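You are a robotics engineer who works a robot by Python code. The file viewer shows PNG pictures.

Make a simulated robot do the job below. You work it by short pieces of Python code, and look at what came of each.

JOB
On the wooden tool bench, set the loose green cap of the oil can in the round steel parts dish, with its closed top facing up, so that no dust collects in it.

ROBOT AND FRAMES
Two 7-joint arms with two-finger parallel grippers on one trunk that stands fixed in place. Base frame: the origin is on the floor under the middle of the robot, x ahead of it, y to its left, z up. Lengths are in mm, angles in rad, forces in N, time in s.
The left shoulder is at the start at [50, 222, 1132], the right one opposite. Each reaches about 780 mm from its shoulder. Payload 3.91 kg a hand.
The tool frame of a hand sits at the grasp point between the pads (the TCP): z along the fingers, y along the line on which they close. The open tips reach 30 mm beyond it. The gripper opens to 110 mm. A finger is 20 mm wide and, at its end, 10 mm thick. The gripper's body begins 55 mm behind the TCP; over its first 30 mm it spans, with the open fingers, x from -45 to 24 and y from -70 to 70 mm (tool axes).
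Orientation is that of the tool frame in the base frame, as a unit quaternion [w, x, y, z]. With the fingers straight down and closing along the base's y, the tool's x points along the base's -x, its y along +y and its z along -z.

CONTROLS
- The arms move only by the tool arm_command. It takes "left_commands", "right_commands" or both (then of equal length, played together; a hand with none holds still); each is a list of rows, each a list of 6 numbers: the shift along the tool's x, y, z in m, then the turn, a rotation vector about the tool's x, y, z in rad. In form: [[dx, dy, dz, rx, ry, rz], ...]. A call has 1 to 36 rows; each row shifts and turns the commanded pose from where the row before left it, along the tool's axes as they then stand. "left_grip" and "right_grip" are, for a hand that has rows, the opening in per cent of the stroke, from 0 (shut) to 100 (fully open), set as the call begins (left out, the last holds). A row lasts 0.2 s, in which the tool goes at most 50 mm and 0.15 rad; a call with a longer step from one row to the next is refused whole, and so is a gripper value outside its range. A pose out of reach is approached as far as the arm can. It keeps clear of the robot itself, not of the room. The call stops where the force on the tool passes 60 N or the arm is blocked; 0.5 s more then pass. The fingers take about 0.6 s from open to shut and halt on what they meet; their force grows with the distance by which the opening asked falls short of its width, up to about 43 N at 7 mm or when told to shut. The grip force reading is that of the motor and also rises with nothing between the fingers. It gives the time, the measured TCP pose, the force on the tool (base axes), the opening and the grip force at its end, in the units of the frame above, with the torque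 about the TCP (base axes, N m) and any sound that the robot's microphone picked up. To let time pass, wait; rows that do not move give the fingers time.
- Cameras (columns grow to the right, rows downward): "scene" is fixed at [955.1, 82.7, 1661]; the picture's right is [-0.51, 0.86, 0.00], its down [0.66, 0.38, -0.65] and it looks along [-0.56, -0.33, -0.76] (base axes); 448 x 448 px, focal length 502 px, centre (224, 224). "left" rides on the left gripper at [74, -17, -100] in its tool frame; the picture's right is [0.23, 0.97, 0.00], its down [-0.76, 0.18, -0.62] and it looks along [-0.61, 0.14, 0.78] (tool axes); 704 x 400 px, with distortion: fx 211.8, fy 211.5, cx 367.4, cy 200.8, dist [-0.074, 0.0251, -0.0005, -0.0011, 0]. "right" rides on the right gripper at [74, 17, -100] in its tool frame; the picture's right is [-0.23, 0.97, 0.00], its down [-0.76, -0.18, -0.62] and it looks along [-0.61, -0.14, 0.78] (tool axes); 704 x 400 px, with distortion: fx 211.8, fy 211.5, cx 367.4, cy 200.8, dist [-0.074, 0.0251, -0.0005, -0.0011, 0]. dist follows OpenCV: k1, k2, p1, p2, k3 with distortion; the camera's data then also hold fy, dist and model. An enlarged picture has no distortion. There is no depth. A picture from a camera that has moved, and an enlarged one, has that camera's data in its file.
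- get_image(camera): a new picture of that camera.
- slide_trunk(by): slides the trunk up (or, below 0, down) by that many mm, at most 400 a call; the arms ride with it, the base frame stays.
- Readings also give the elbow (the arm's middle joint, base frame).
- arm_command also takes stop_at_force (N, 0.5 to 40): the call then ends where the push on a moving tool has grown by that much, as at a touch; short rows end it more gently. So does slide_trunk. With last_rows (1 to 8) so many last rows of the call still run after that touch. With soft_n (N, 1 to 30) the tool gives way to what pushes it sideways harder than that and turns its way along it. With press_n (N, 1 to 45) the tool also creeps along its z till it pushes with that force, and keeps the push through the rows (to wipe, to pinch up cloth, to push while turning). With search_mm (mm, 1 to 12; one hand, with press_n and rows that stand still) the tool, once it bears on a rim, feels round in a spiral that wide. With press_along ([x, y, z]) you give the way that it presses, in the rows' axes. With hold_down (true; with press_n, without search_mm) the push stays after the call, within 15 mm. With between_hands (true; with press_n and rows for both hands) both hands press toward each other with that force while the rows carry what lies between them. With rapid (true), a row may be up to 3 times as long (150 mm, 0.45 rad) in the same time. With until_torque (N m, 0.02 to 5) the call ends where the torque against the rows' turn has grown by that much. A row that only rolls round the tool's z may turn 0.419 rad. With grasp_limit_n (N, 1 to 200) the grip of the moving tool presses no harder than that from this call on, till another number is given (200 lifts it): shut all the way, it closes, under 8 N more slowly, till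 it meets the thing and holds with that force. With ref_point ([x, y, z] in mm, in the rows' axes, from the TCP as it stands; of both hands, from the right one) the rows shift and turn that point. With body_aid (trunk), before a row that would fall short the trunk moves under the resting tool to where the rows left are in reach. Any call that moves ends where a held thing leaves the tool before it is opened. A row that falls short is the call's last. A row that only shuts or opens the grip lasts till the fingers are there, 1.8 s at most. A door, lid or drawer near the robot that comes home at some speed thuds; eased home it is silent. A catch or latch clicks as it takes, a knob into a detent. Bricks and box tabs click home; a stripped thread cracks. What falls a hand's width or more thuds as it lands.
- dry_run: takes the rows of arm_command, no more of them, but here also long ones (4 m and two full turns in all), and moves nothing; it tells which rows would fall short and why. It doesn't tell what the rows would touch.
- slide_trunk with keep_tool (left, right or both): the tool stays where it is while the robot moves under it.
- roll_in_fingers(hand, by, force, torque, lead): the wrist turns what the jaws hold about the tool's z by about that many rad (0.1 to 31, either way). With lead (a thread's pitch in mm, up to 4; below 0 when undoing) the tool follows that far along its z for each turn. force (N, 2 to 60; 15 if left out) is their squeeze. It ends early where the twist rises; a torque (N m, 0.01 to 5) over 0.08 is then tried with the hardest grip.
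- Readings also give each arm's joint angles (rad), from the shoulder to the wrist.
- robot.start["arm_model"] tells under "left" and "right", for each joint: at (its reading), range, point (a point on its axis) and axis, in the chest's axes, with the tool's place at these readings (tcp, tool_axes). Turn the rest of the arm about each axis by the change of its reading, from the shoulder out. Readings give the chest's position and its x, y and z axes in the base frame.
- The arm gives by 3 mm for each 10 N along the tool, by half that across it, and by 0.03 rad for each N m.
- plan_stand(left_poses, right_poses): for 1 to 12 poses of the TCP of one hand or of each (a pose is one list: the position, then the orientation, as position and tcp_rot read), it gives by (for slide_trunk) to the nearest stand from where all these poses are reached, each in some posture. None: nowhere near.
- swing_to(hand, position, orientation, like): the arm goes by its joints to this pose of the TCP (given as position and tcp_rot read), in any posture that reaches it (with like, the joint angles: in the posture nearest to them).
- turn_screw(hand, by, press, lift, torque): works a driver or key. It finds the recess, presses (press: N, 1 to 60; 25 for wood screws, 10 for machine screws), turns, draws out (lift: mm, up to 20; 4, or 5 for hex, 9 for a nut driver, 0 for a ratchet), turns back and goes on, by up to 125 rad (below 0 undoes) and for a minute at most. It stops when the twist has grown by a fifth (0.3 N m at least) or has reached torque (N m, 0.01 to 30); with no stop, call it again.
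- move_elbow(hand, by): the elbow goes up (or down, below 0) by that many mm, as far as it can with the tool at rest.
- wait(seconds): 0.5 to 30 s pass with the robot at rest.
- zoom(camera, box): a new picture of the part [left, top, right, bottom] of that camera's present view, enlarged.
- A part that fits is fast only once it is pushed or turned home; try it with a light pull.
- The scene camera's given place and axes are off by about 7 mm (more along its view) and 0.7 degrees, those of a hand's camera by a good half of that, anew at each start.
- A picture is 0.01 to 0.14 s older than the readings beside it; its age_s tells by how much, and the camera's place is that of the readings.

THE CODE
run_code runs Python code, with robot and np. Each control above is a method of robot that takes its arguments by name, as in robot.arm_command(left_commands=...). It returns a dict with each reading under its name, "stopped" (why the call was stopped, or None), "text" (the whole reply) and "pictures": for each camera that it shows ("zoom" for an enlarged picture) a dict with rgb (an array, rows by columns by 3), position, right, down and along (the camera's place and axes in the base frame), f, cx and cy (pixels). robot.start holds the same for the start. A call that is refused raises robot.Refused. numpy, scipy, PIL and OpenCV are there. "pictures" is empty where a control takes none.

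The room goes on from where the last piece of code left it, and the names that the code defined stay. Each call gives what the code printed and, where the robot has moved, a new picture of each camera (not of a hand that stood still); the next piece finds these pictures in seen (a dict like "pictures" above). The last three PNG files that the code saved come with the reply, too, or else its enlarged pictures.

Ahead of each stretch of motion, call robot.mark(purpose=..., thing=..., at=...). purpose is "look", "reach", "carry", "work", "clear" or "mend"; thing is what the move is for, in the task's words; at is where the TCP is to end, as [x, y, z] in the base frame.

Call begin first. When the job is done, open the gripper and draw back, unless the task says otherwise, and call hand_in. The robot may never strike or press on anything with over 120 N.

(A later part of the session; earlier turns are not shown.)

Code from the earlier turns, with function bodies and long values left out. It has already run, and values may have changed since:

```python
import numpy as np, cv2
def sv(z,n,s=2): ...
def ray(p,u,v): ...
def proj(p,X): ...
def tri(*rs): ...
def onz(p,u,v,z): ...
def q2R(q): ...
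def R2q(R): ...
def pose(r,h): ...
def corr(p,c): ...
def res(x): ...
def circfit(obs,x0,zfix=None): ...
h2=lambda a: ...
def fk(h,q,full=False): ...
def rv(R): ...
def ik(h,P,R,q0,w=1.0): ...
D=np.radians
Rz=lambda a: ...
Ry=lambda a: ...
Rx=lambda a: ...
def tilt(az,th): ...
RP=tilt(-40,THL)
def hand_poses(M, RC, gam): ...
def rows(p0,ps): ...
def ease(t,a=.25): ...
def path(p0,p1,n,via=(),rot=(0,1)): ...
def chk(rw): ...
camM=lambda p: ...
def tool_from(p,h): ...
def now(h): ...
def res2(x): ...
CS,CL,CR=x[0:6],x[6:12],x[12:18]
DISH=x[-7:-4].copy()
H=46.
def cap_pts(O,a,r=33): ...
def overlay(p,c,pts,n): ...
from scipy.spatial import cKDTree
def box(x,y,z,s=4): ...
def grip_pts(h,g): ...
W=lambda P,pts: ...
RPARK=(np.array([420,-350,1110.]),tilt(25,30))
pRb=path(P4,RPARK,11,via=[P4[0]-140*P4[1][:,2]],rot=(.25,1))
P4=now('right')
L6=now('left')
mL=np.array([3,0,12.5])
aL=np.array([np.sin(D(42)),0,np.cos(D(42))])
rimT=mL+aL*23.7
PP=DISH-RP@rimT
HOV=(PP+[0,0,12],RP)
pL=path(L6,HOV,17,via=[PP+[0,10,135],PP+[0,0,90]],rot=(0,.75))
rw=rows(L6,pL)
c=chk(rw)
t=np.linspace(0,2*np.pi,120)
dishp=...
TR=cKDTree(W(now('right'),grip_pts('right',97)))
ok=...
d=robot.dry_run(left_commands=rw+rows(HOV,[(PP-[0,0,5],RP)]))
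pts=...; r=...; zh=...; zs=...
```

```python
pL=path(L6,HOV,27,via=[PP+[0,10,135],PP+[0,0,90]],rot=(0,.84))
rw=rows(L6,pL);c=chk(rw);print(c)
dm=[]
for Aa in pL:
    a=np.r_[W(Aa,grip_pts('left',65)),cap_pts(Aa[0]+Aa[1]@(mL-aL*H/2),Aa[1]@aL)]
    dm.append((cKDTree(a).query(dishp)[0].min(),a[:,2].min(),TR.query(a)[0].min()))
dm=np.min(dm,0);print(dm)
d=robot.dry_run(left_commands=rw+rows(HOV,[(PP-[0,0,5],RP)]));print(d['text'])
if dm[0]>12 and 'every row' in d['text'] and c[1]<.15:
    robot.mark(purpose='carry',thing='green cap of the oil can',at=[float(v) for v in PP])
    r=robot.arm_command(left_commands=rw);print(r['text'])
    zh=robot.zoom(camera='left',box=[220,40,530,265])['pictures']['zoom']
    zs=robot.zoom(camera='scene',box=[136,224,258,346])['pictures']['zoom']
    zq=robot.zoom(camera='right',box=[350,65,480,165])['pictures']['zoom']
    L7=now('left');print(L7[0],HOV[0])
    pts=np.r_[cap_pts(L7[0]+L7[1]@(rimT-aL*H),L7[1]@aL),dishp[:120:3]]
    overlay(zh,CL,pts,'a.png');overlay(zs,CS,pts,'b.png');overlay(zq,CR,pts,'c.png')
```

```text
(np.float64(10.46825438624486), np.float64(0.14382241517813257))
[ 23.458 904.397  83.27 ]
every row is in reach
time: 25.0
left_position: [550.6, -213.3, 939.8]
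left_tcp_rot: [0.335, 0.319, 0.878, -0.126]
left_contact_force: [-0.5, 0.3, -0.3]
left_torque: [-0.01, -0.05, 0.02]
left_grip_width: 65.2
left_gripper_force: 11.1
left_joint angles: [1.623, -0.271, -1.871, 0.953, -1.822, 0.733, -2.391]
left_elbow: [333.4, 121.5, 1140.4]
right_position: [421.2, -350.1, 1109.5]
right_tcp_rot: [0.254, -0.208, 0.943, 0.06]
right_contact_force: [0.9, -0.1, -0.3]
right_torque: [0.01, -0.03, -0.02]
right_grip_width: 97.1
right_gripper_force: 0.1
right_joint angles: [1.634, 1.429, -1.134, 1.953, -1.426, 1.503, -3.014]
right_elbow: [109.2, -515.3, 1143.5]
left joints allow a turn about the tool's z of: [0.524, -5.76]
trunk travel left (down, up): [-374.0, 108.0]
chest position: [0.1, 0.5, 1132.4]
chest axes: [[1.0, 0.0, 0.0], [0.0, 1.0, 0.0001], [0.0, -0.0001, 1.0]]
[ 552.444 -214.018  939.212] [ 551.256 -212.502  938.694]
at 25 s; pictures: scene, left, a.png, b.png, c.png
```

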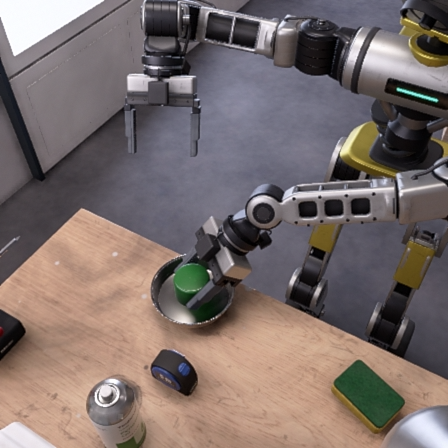

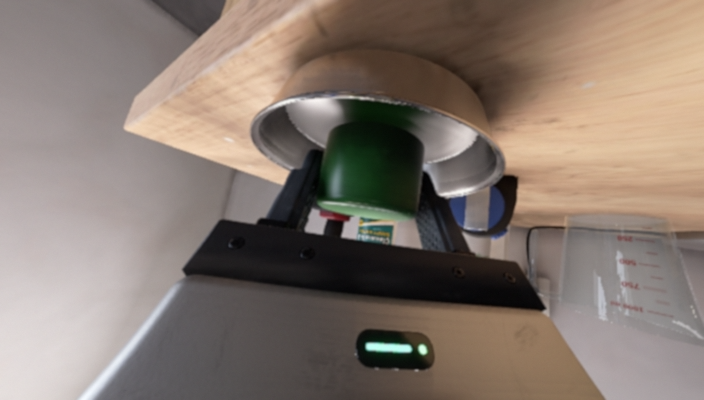

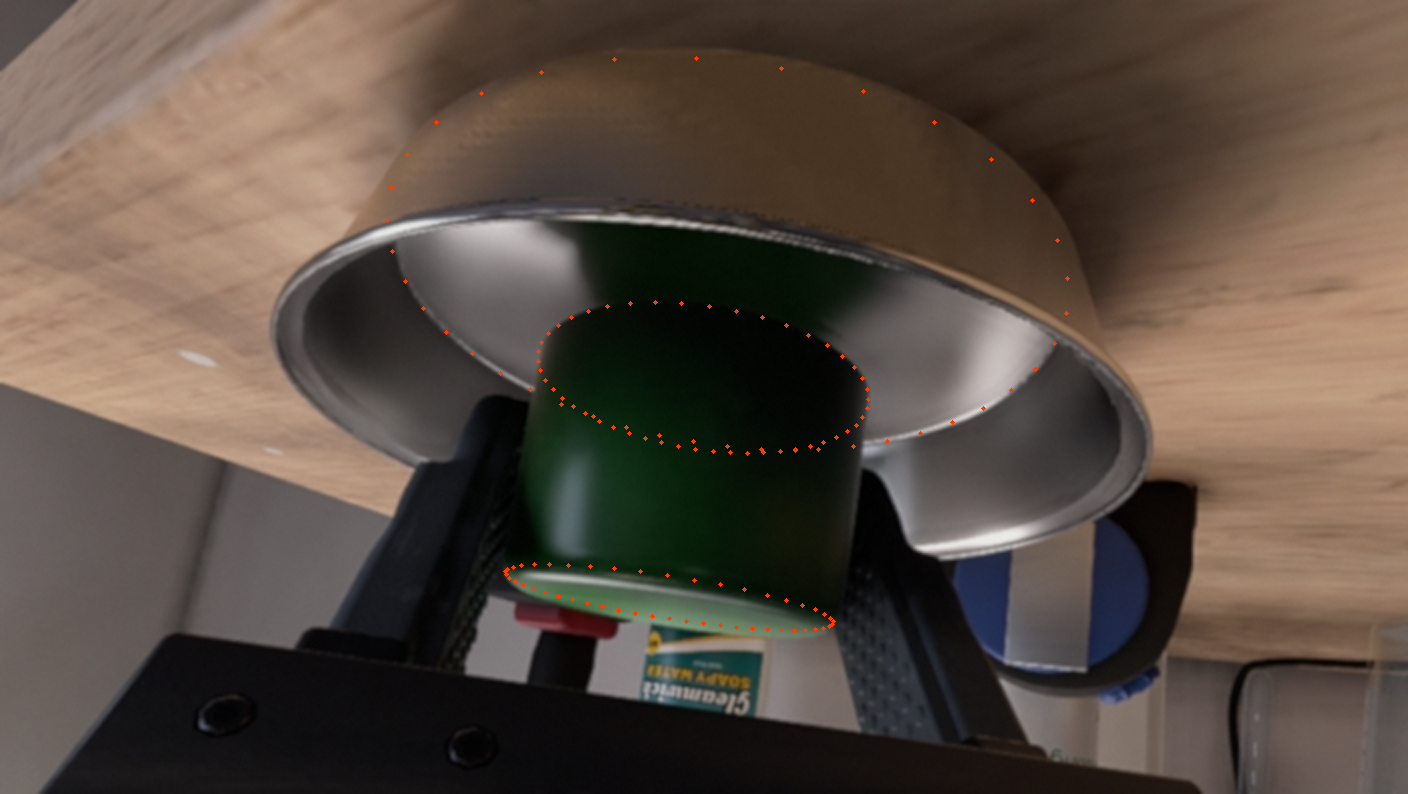

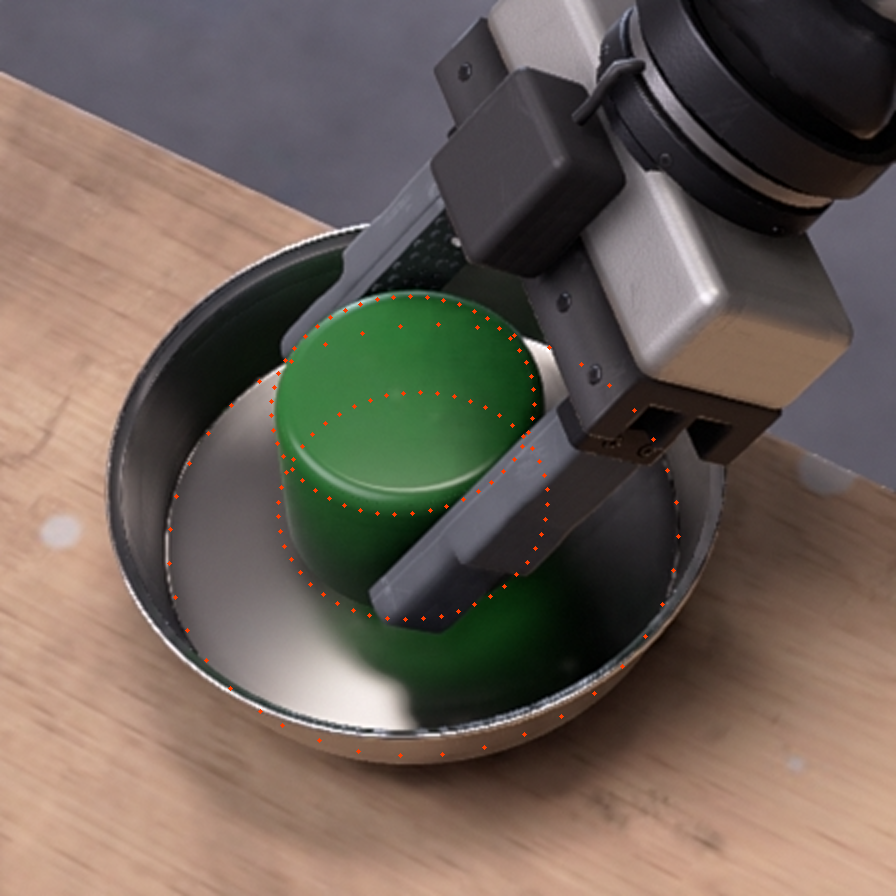

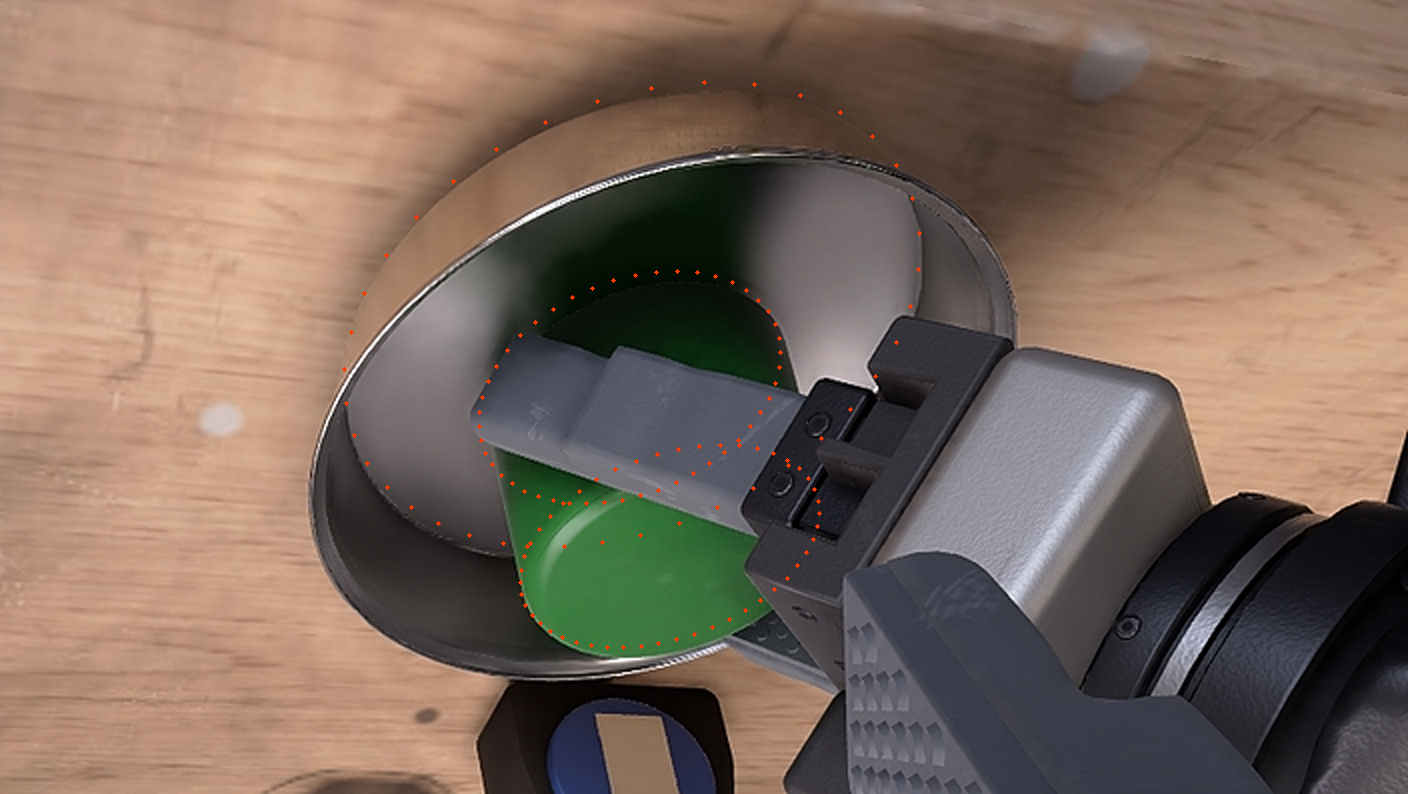

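```python
zsq=np.cumsum([3,3,2.5,2,1.5,1.5,1.5,1.5])
rw=rows(L7,[(L7[0]-[0,0,d],L7[1]) for d in zsq])
r=robot.arm_command(left_commands=rw,stop_at_force=2.5);print(r['text'])
zh=robot.zoom(camera='left',box=[220,40,530,265])['pictures']['zoom']
zq=robot.zoom(camera='right',box=[350,65,480,165])['pictures']['zoom']
L8=now('left');print(L8[0])
pts=np.r_[cap_pts(L8[0]+L8[1]@(rimT-aL*H),L8[1]@aL)]
overlay(zh,CL,pts,'a.png');sv(zq,'b.png')
```

```text
time: 26.8
left_position: [551.0, -212.8, 928.8]
left_tcp_rot: [0.335, 0.32, 0.877, -0.127]
left_contact_force: [-0.2, 0.2, 0.7]
left_torque: [0.0, 0.0, -0.01]
left_grip_width: 65.2
left_gripper_force: 11.1
left_joint angles: [1.604, -0.276, -1.885, 0.942, -1.84, 0.716, -2.381]
left_elbow: [330.9, 123.4, 1135.3]
right_position: [421.1, -350.0, 1109.5]
right_tcp_rot: [0.254, -0.208, 0.943, 0.06]
right_contact_force: [0.0, -0.2, -0.5]
right_torque: [0.0, 0.02, 0.02]
right_grip_width: 97.1
right_gripper_force: 0.0
right_joint angles: [1.634, 1.429, -1.134, 1.953, -1.426, 1.503, -3.014]
right_elbow: [109.2, -515.3, 1143.5]
left joints allow a turn about the tool's z of: [0.524, -5.76]
trunk travel left (down, up): [-374.0, 108.0]
chest position: [0.1, 0.6, 1132.4]
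chest axes: [[1.0, 0.0, 0.0], [0.0, 1.0, 0.0], [0.0, 0.0, 1.0]]
stopped in row 6 (left hand): the force on the tool changed by as much as was asked; the commanded pose now lies on the row's line, as far along as the tool got
[ 551.703 -213.374  929.19 ]
at 27 s; pictures: scene, left, a.png, b.png
```

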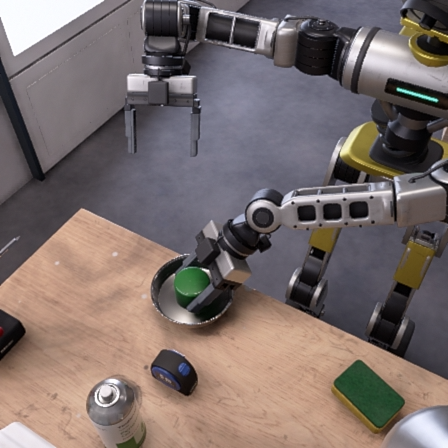

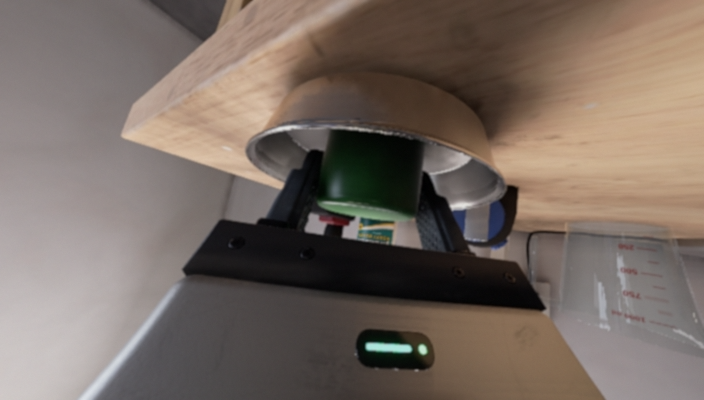

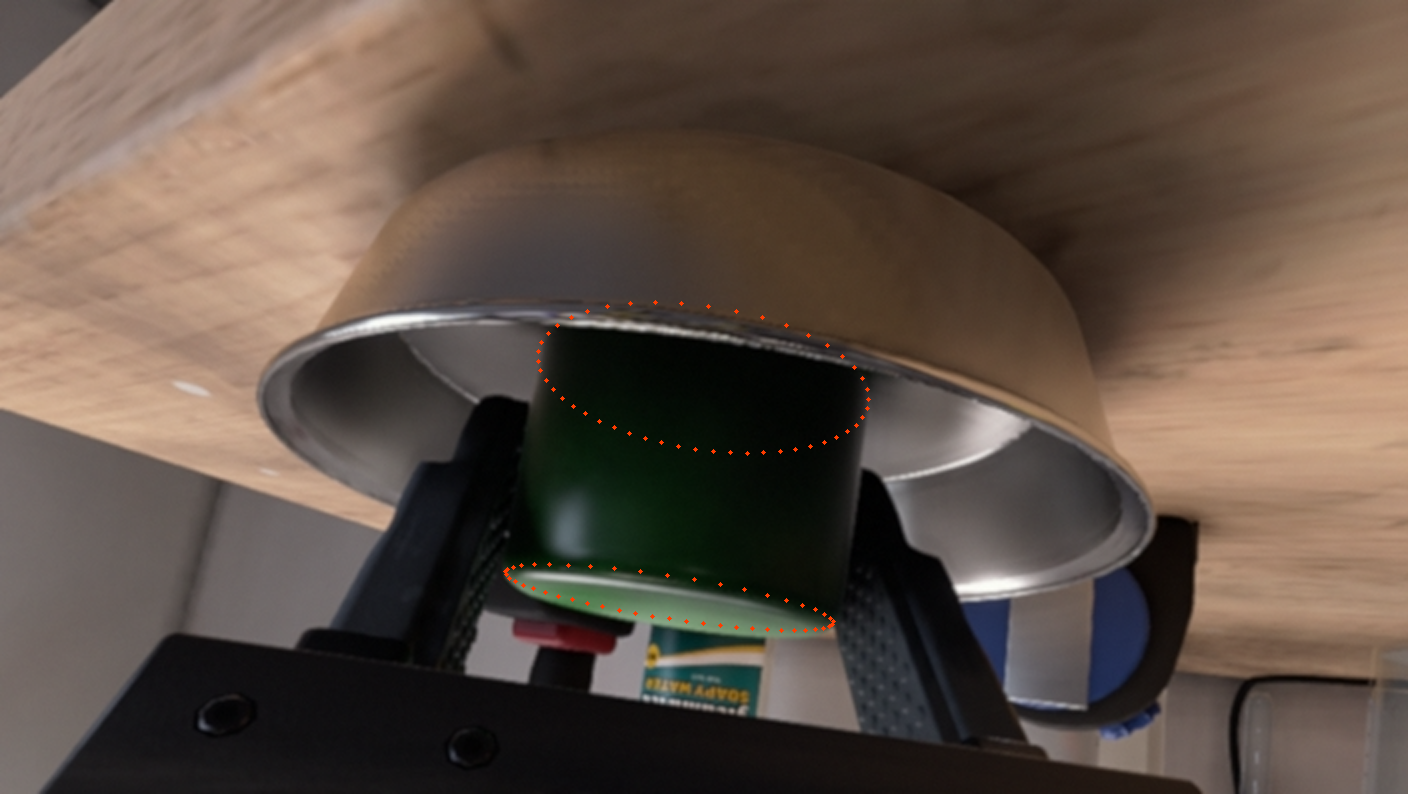

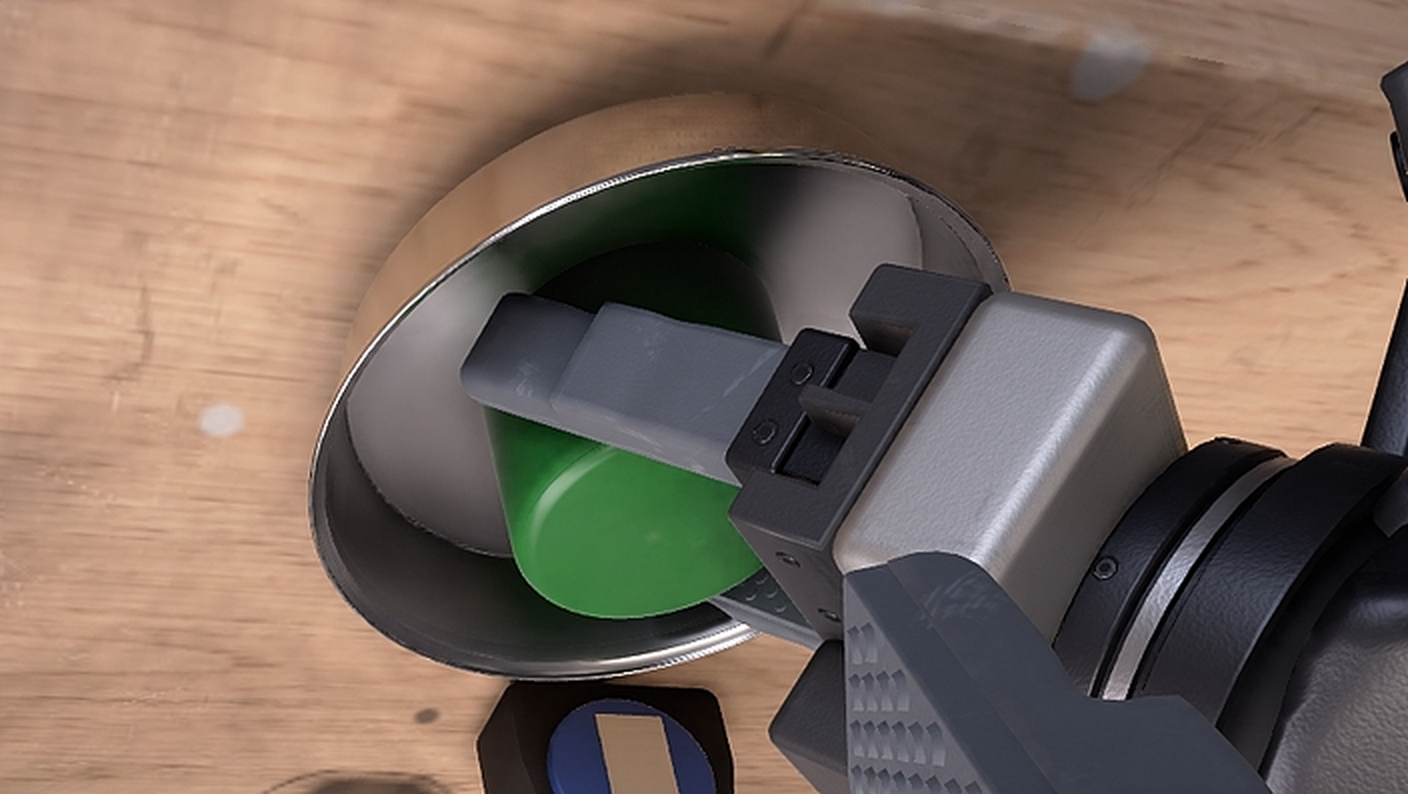

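```python
LEND=(np.array([480,-90,1080.]),L8[1])
pL=path(L8,LEND,10,via=[L8[0]+[-15,13,110]])
rw=rows(L8,pL);print(chk(rw))
cp=cap_pts(L8[0]+L8[1]@(rimT-aL*H),L8[1]@aL);cp=np.concatenate([cp[:48]*s+cp[48:]*(1-s) for s in np.linspace(0,1,10)])
print(np.min([[cKDTree(W(Aa,grip_pts('left',80))).query(q)[0].min() for q in (cp,dishp)] for Aa in pL],0))
d=robot.dry_run(left_commands=rw);print(d['text'])
if 'every row' in d['text']:
    robot.mark(purpose='clear',thing='green cap of the oil can',at=[float(v) for v in LEND[0]])
    r=robot.arm_command(left_commands=[[0]*6],left_grip=73);print(r['stopped'],r['left_grip_width'],r['left_contact_force'])
    if r['left_grip_width']>75:
        r=robot.arm_command(left_commands=rw);print(r['text'])
zs=robot.zoom(camera='scene',box=[136,234,248,346])['pictures']['zoom']
zq=robot.zoom(camera='right',box=[350,65,480,165])['pictures']['zoom']
sv(zs,'a.png');sv(zq,'b.png')
```

```text
(np.float64(30.004335709011595), np.float64(0.0))
[ 7.77  14.957]
every row is in reach
None 80.0 [-0.1, 0.2, -0.2]
time: 29.7
left_position: [479.9, -88.3, 1080.0]
left_tcp_rot: [0.336, 0.32, 0.877, -0.127]
left_contact_force: [-0.4, -0.8, -0.1]
left_torque: [-0.04, 0.03, -0.04]
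left_grip_width: 80.0
left_gripper_force: 0.0
left_joint angles: [1.977, 0.246, -1.733, 1.717, -1.756, 0.944, -2.204]
left_elbow: [319.0, 274.7, 1245.5]
right_position: [421.1, -350.0, 1109.6]
right_tcp_rot: [0.254, -0.208, 0.943, 0.06]
right_contact_force: [-0.6, 1.1, -0.5]
right_torque: [-0.01, 0.0, 0.0]
right_grip_width: 97.1
right_gripper_force: 0.2
right_joint angles: [1.634, 1.429, -1.134, 1.953, -1.426, 1.503, -3.014]
right_elbow: [109.2, -515.3, 1143.5]
left joints allow a turn about the tool's z of: [0.698, -5.934]
trunk travel left (down, up): [-374.0, 108.0]
chest position: [-0.0, 0.6, 1132.4]
chest axes: [[1.0, 0.0, 0.0001], [0.0, 1.0, 0.0], [-0.0001, 0.0, 1.0]]
at 30 s; pictures: scene, left, a.png, b.png
```

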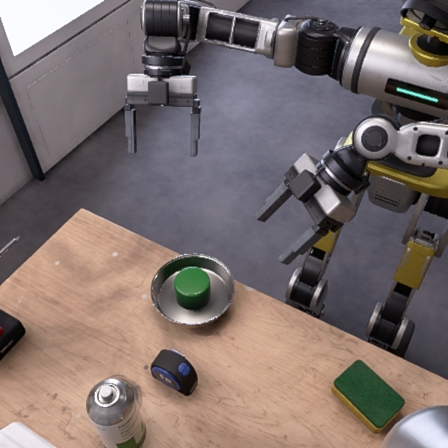

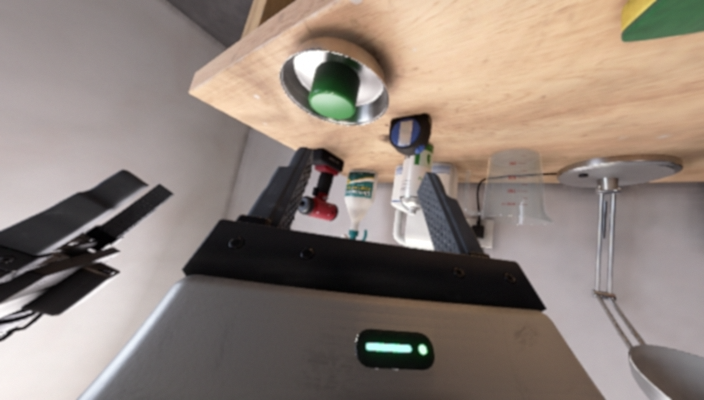

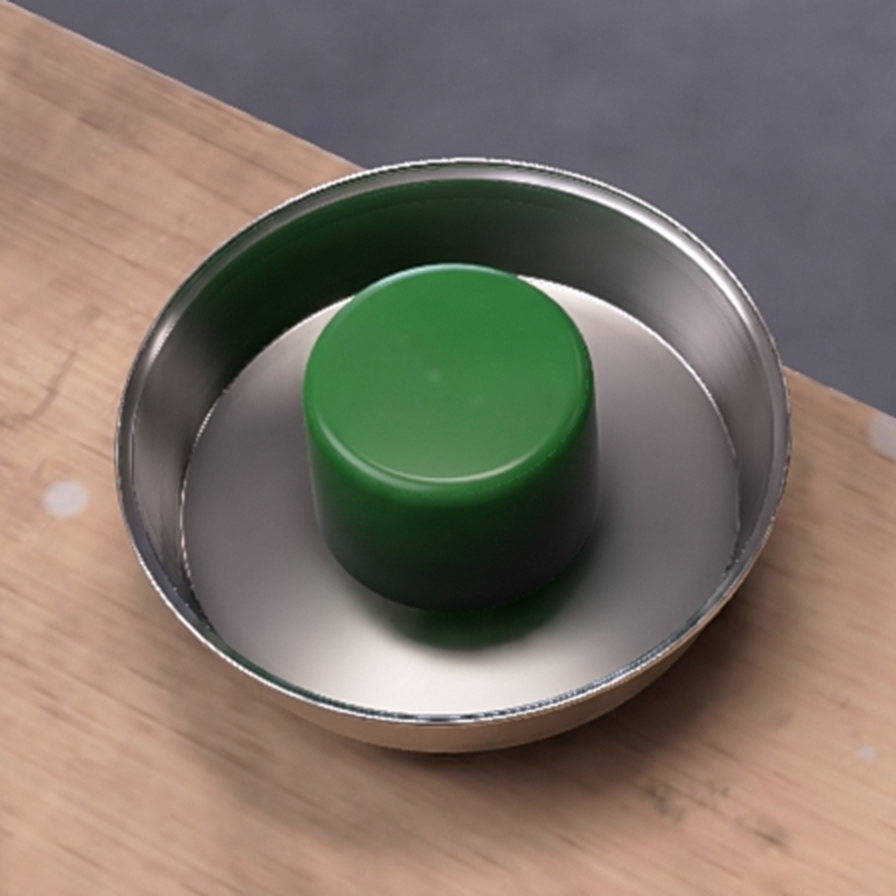

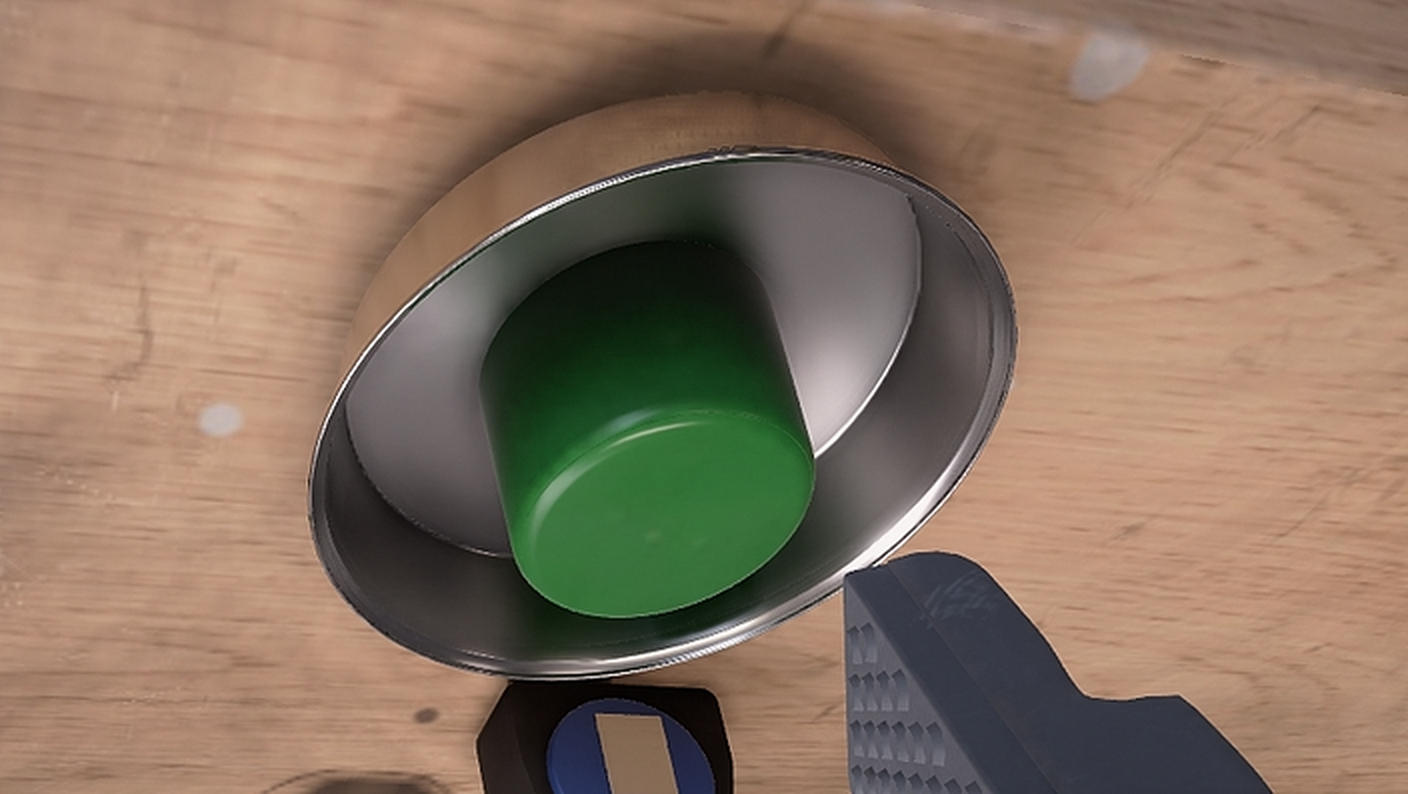

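Request:
hand_in()

```text
Handed in.
```

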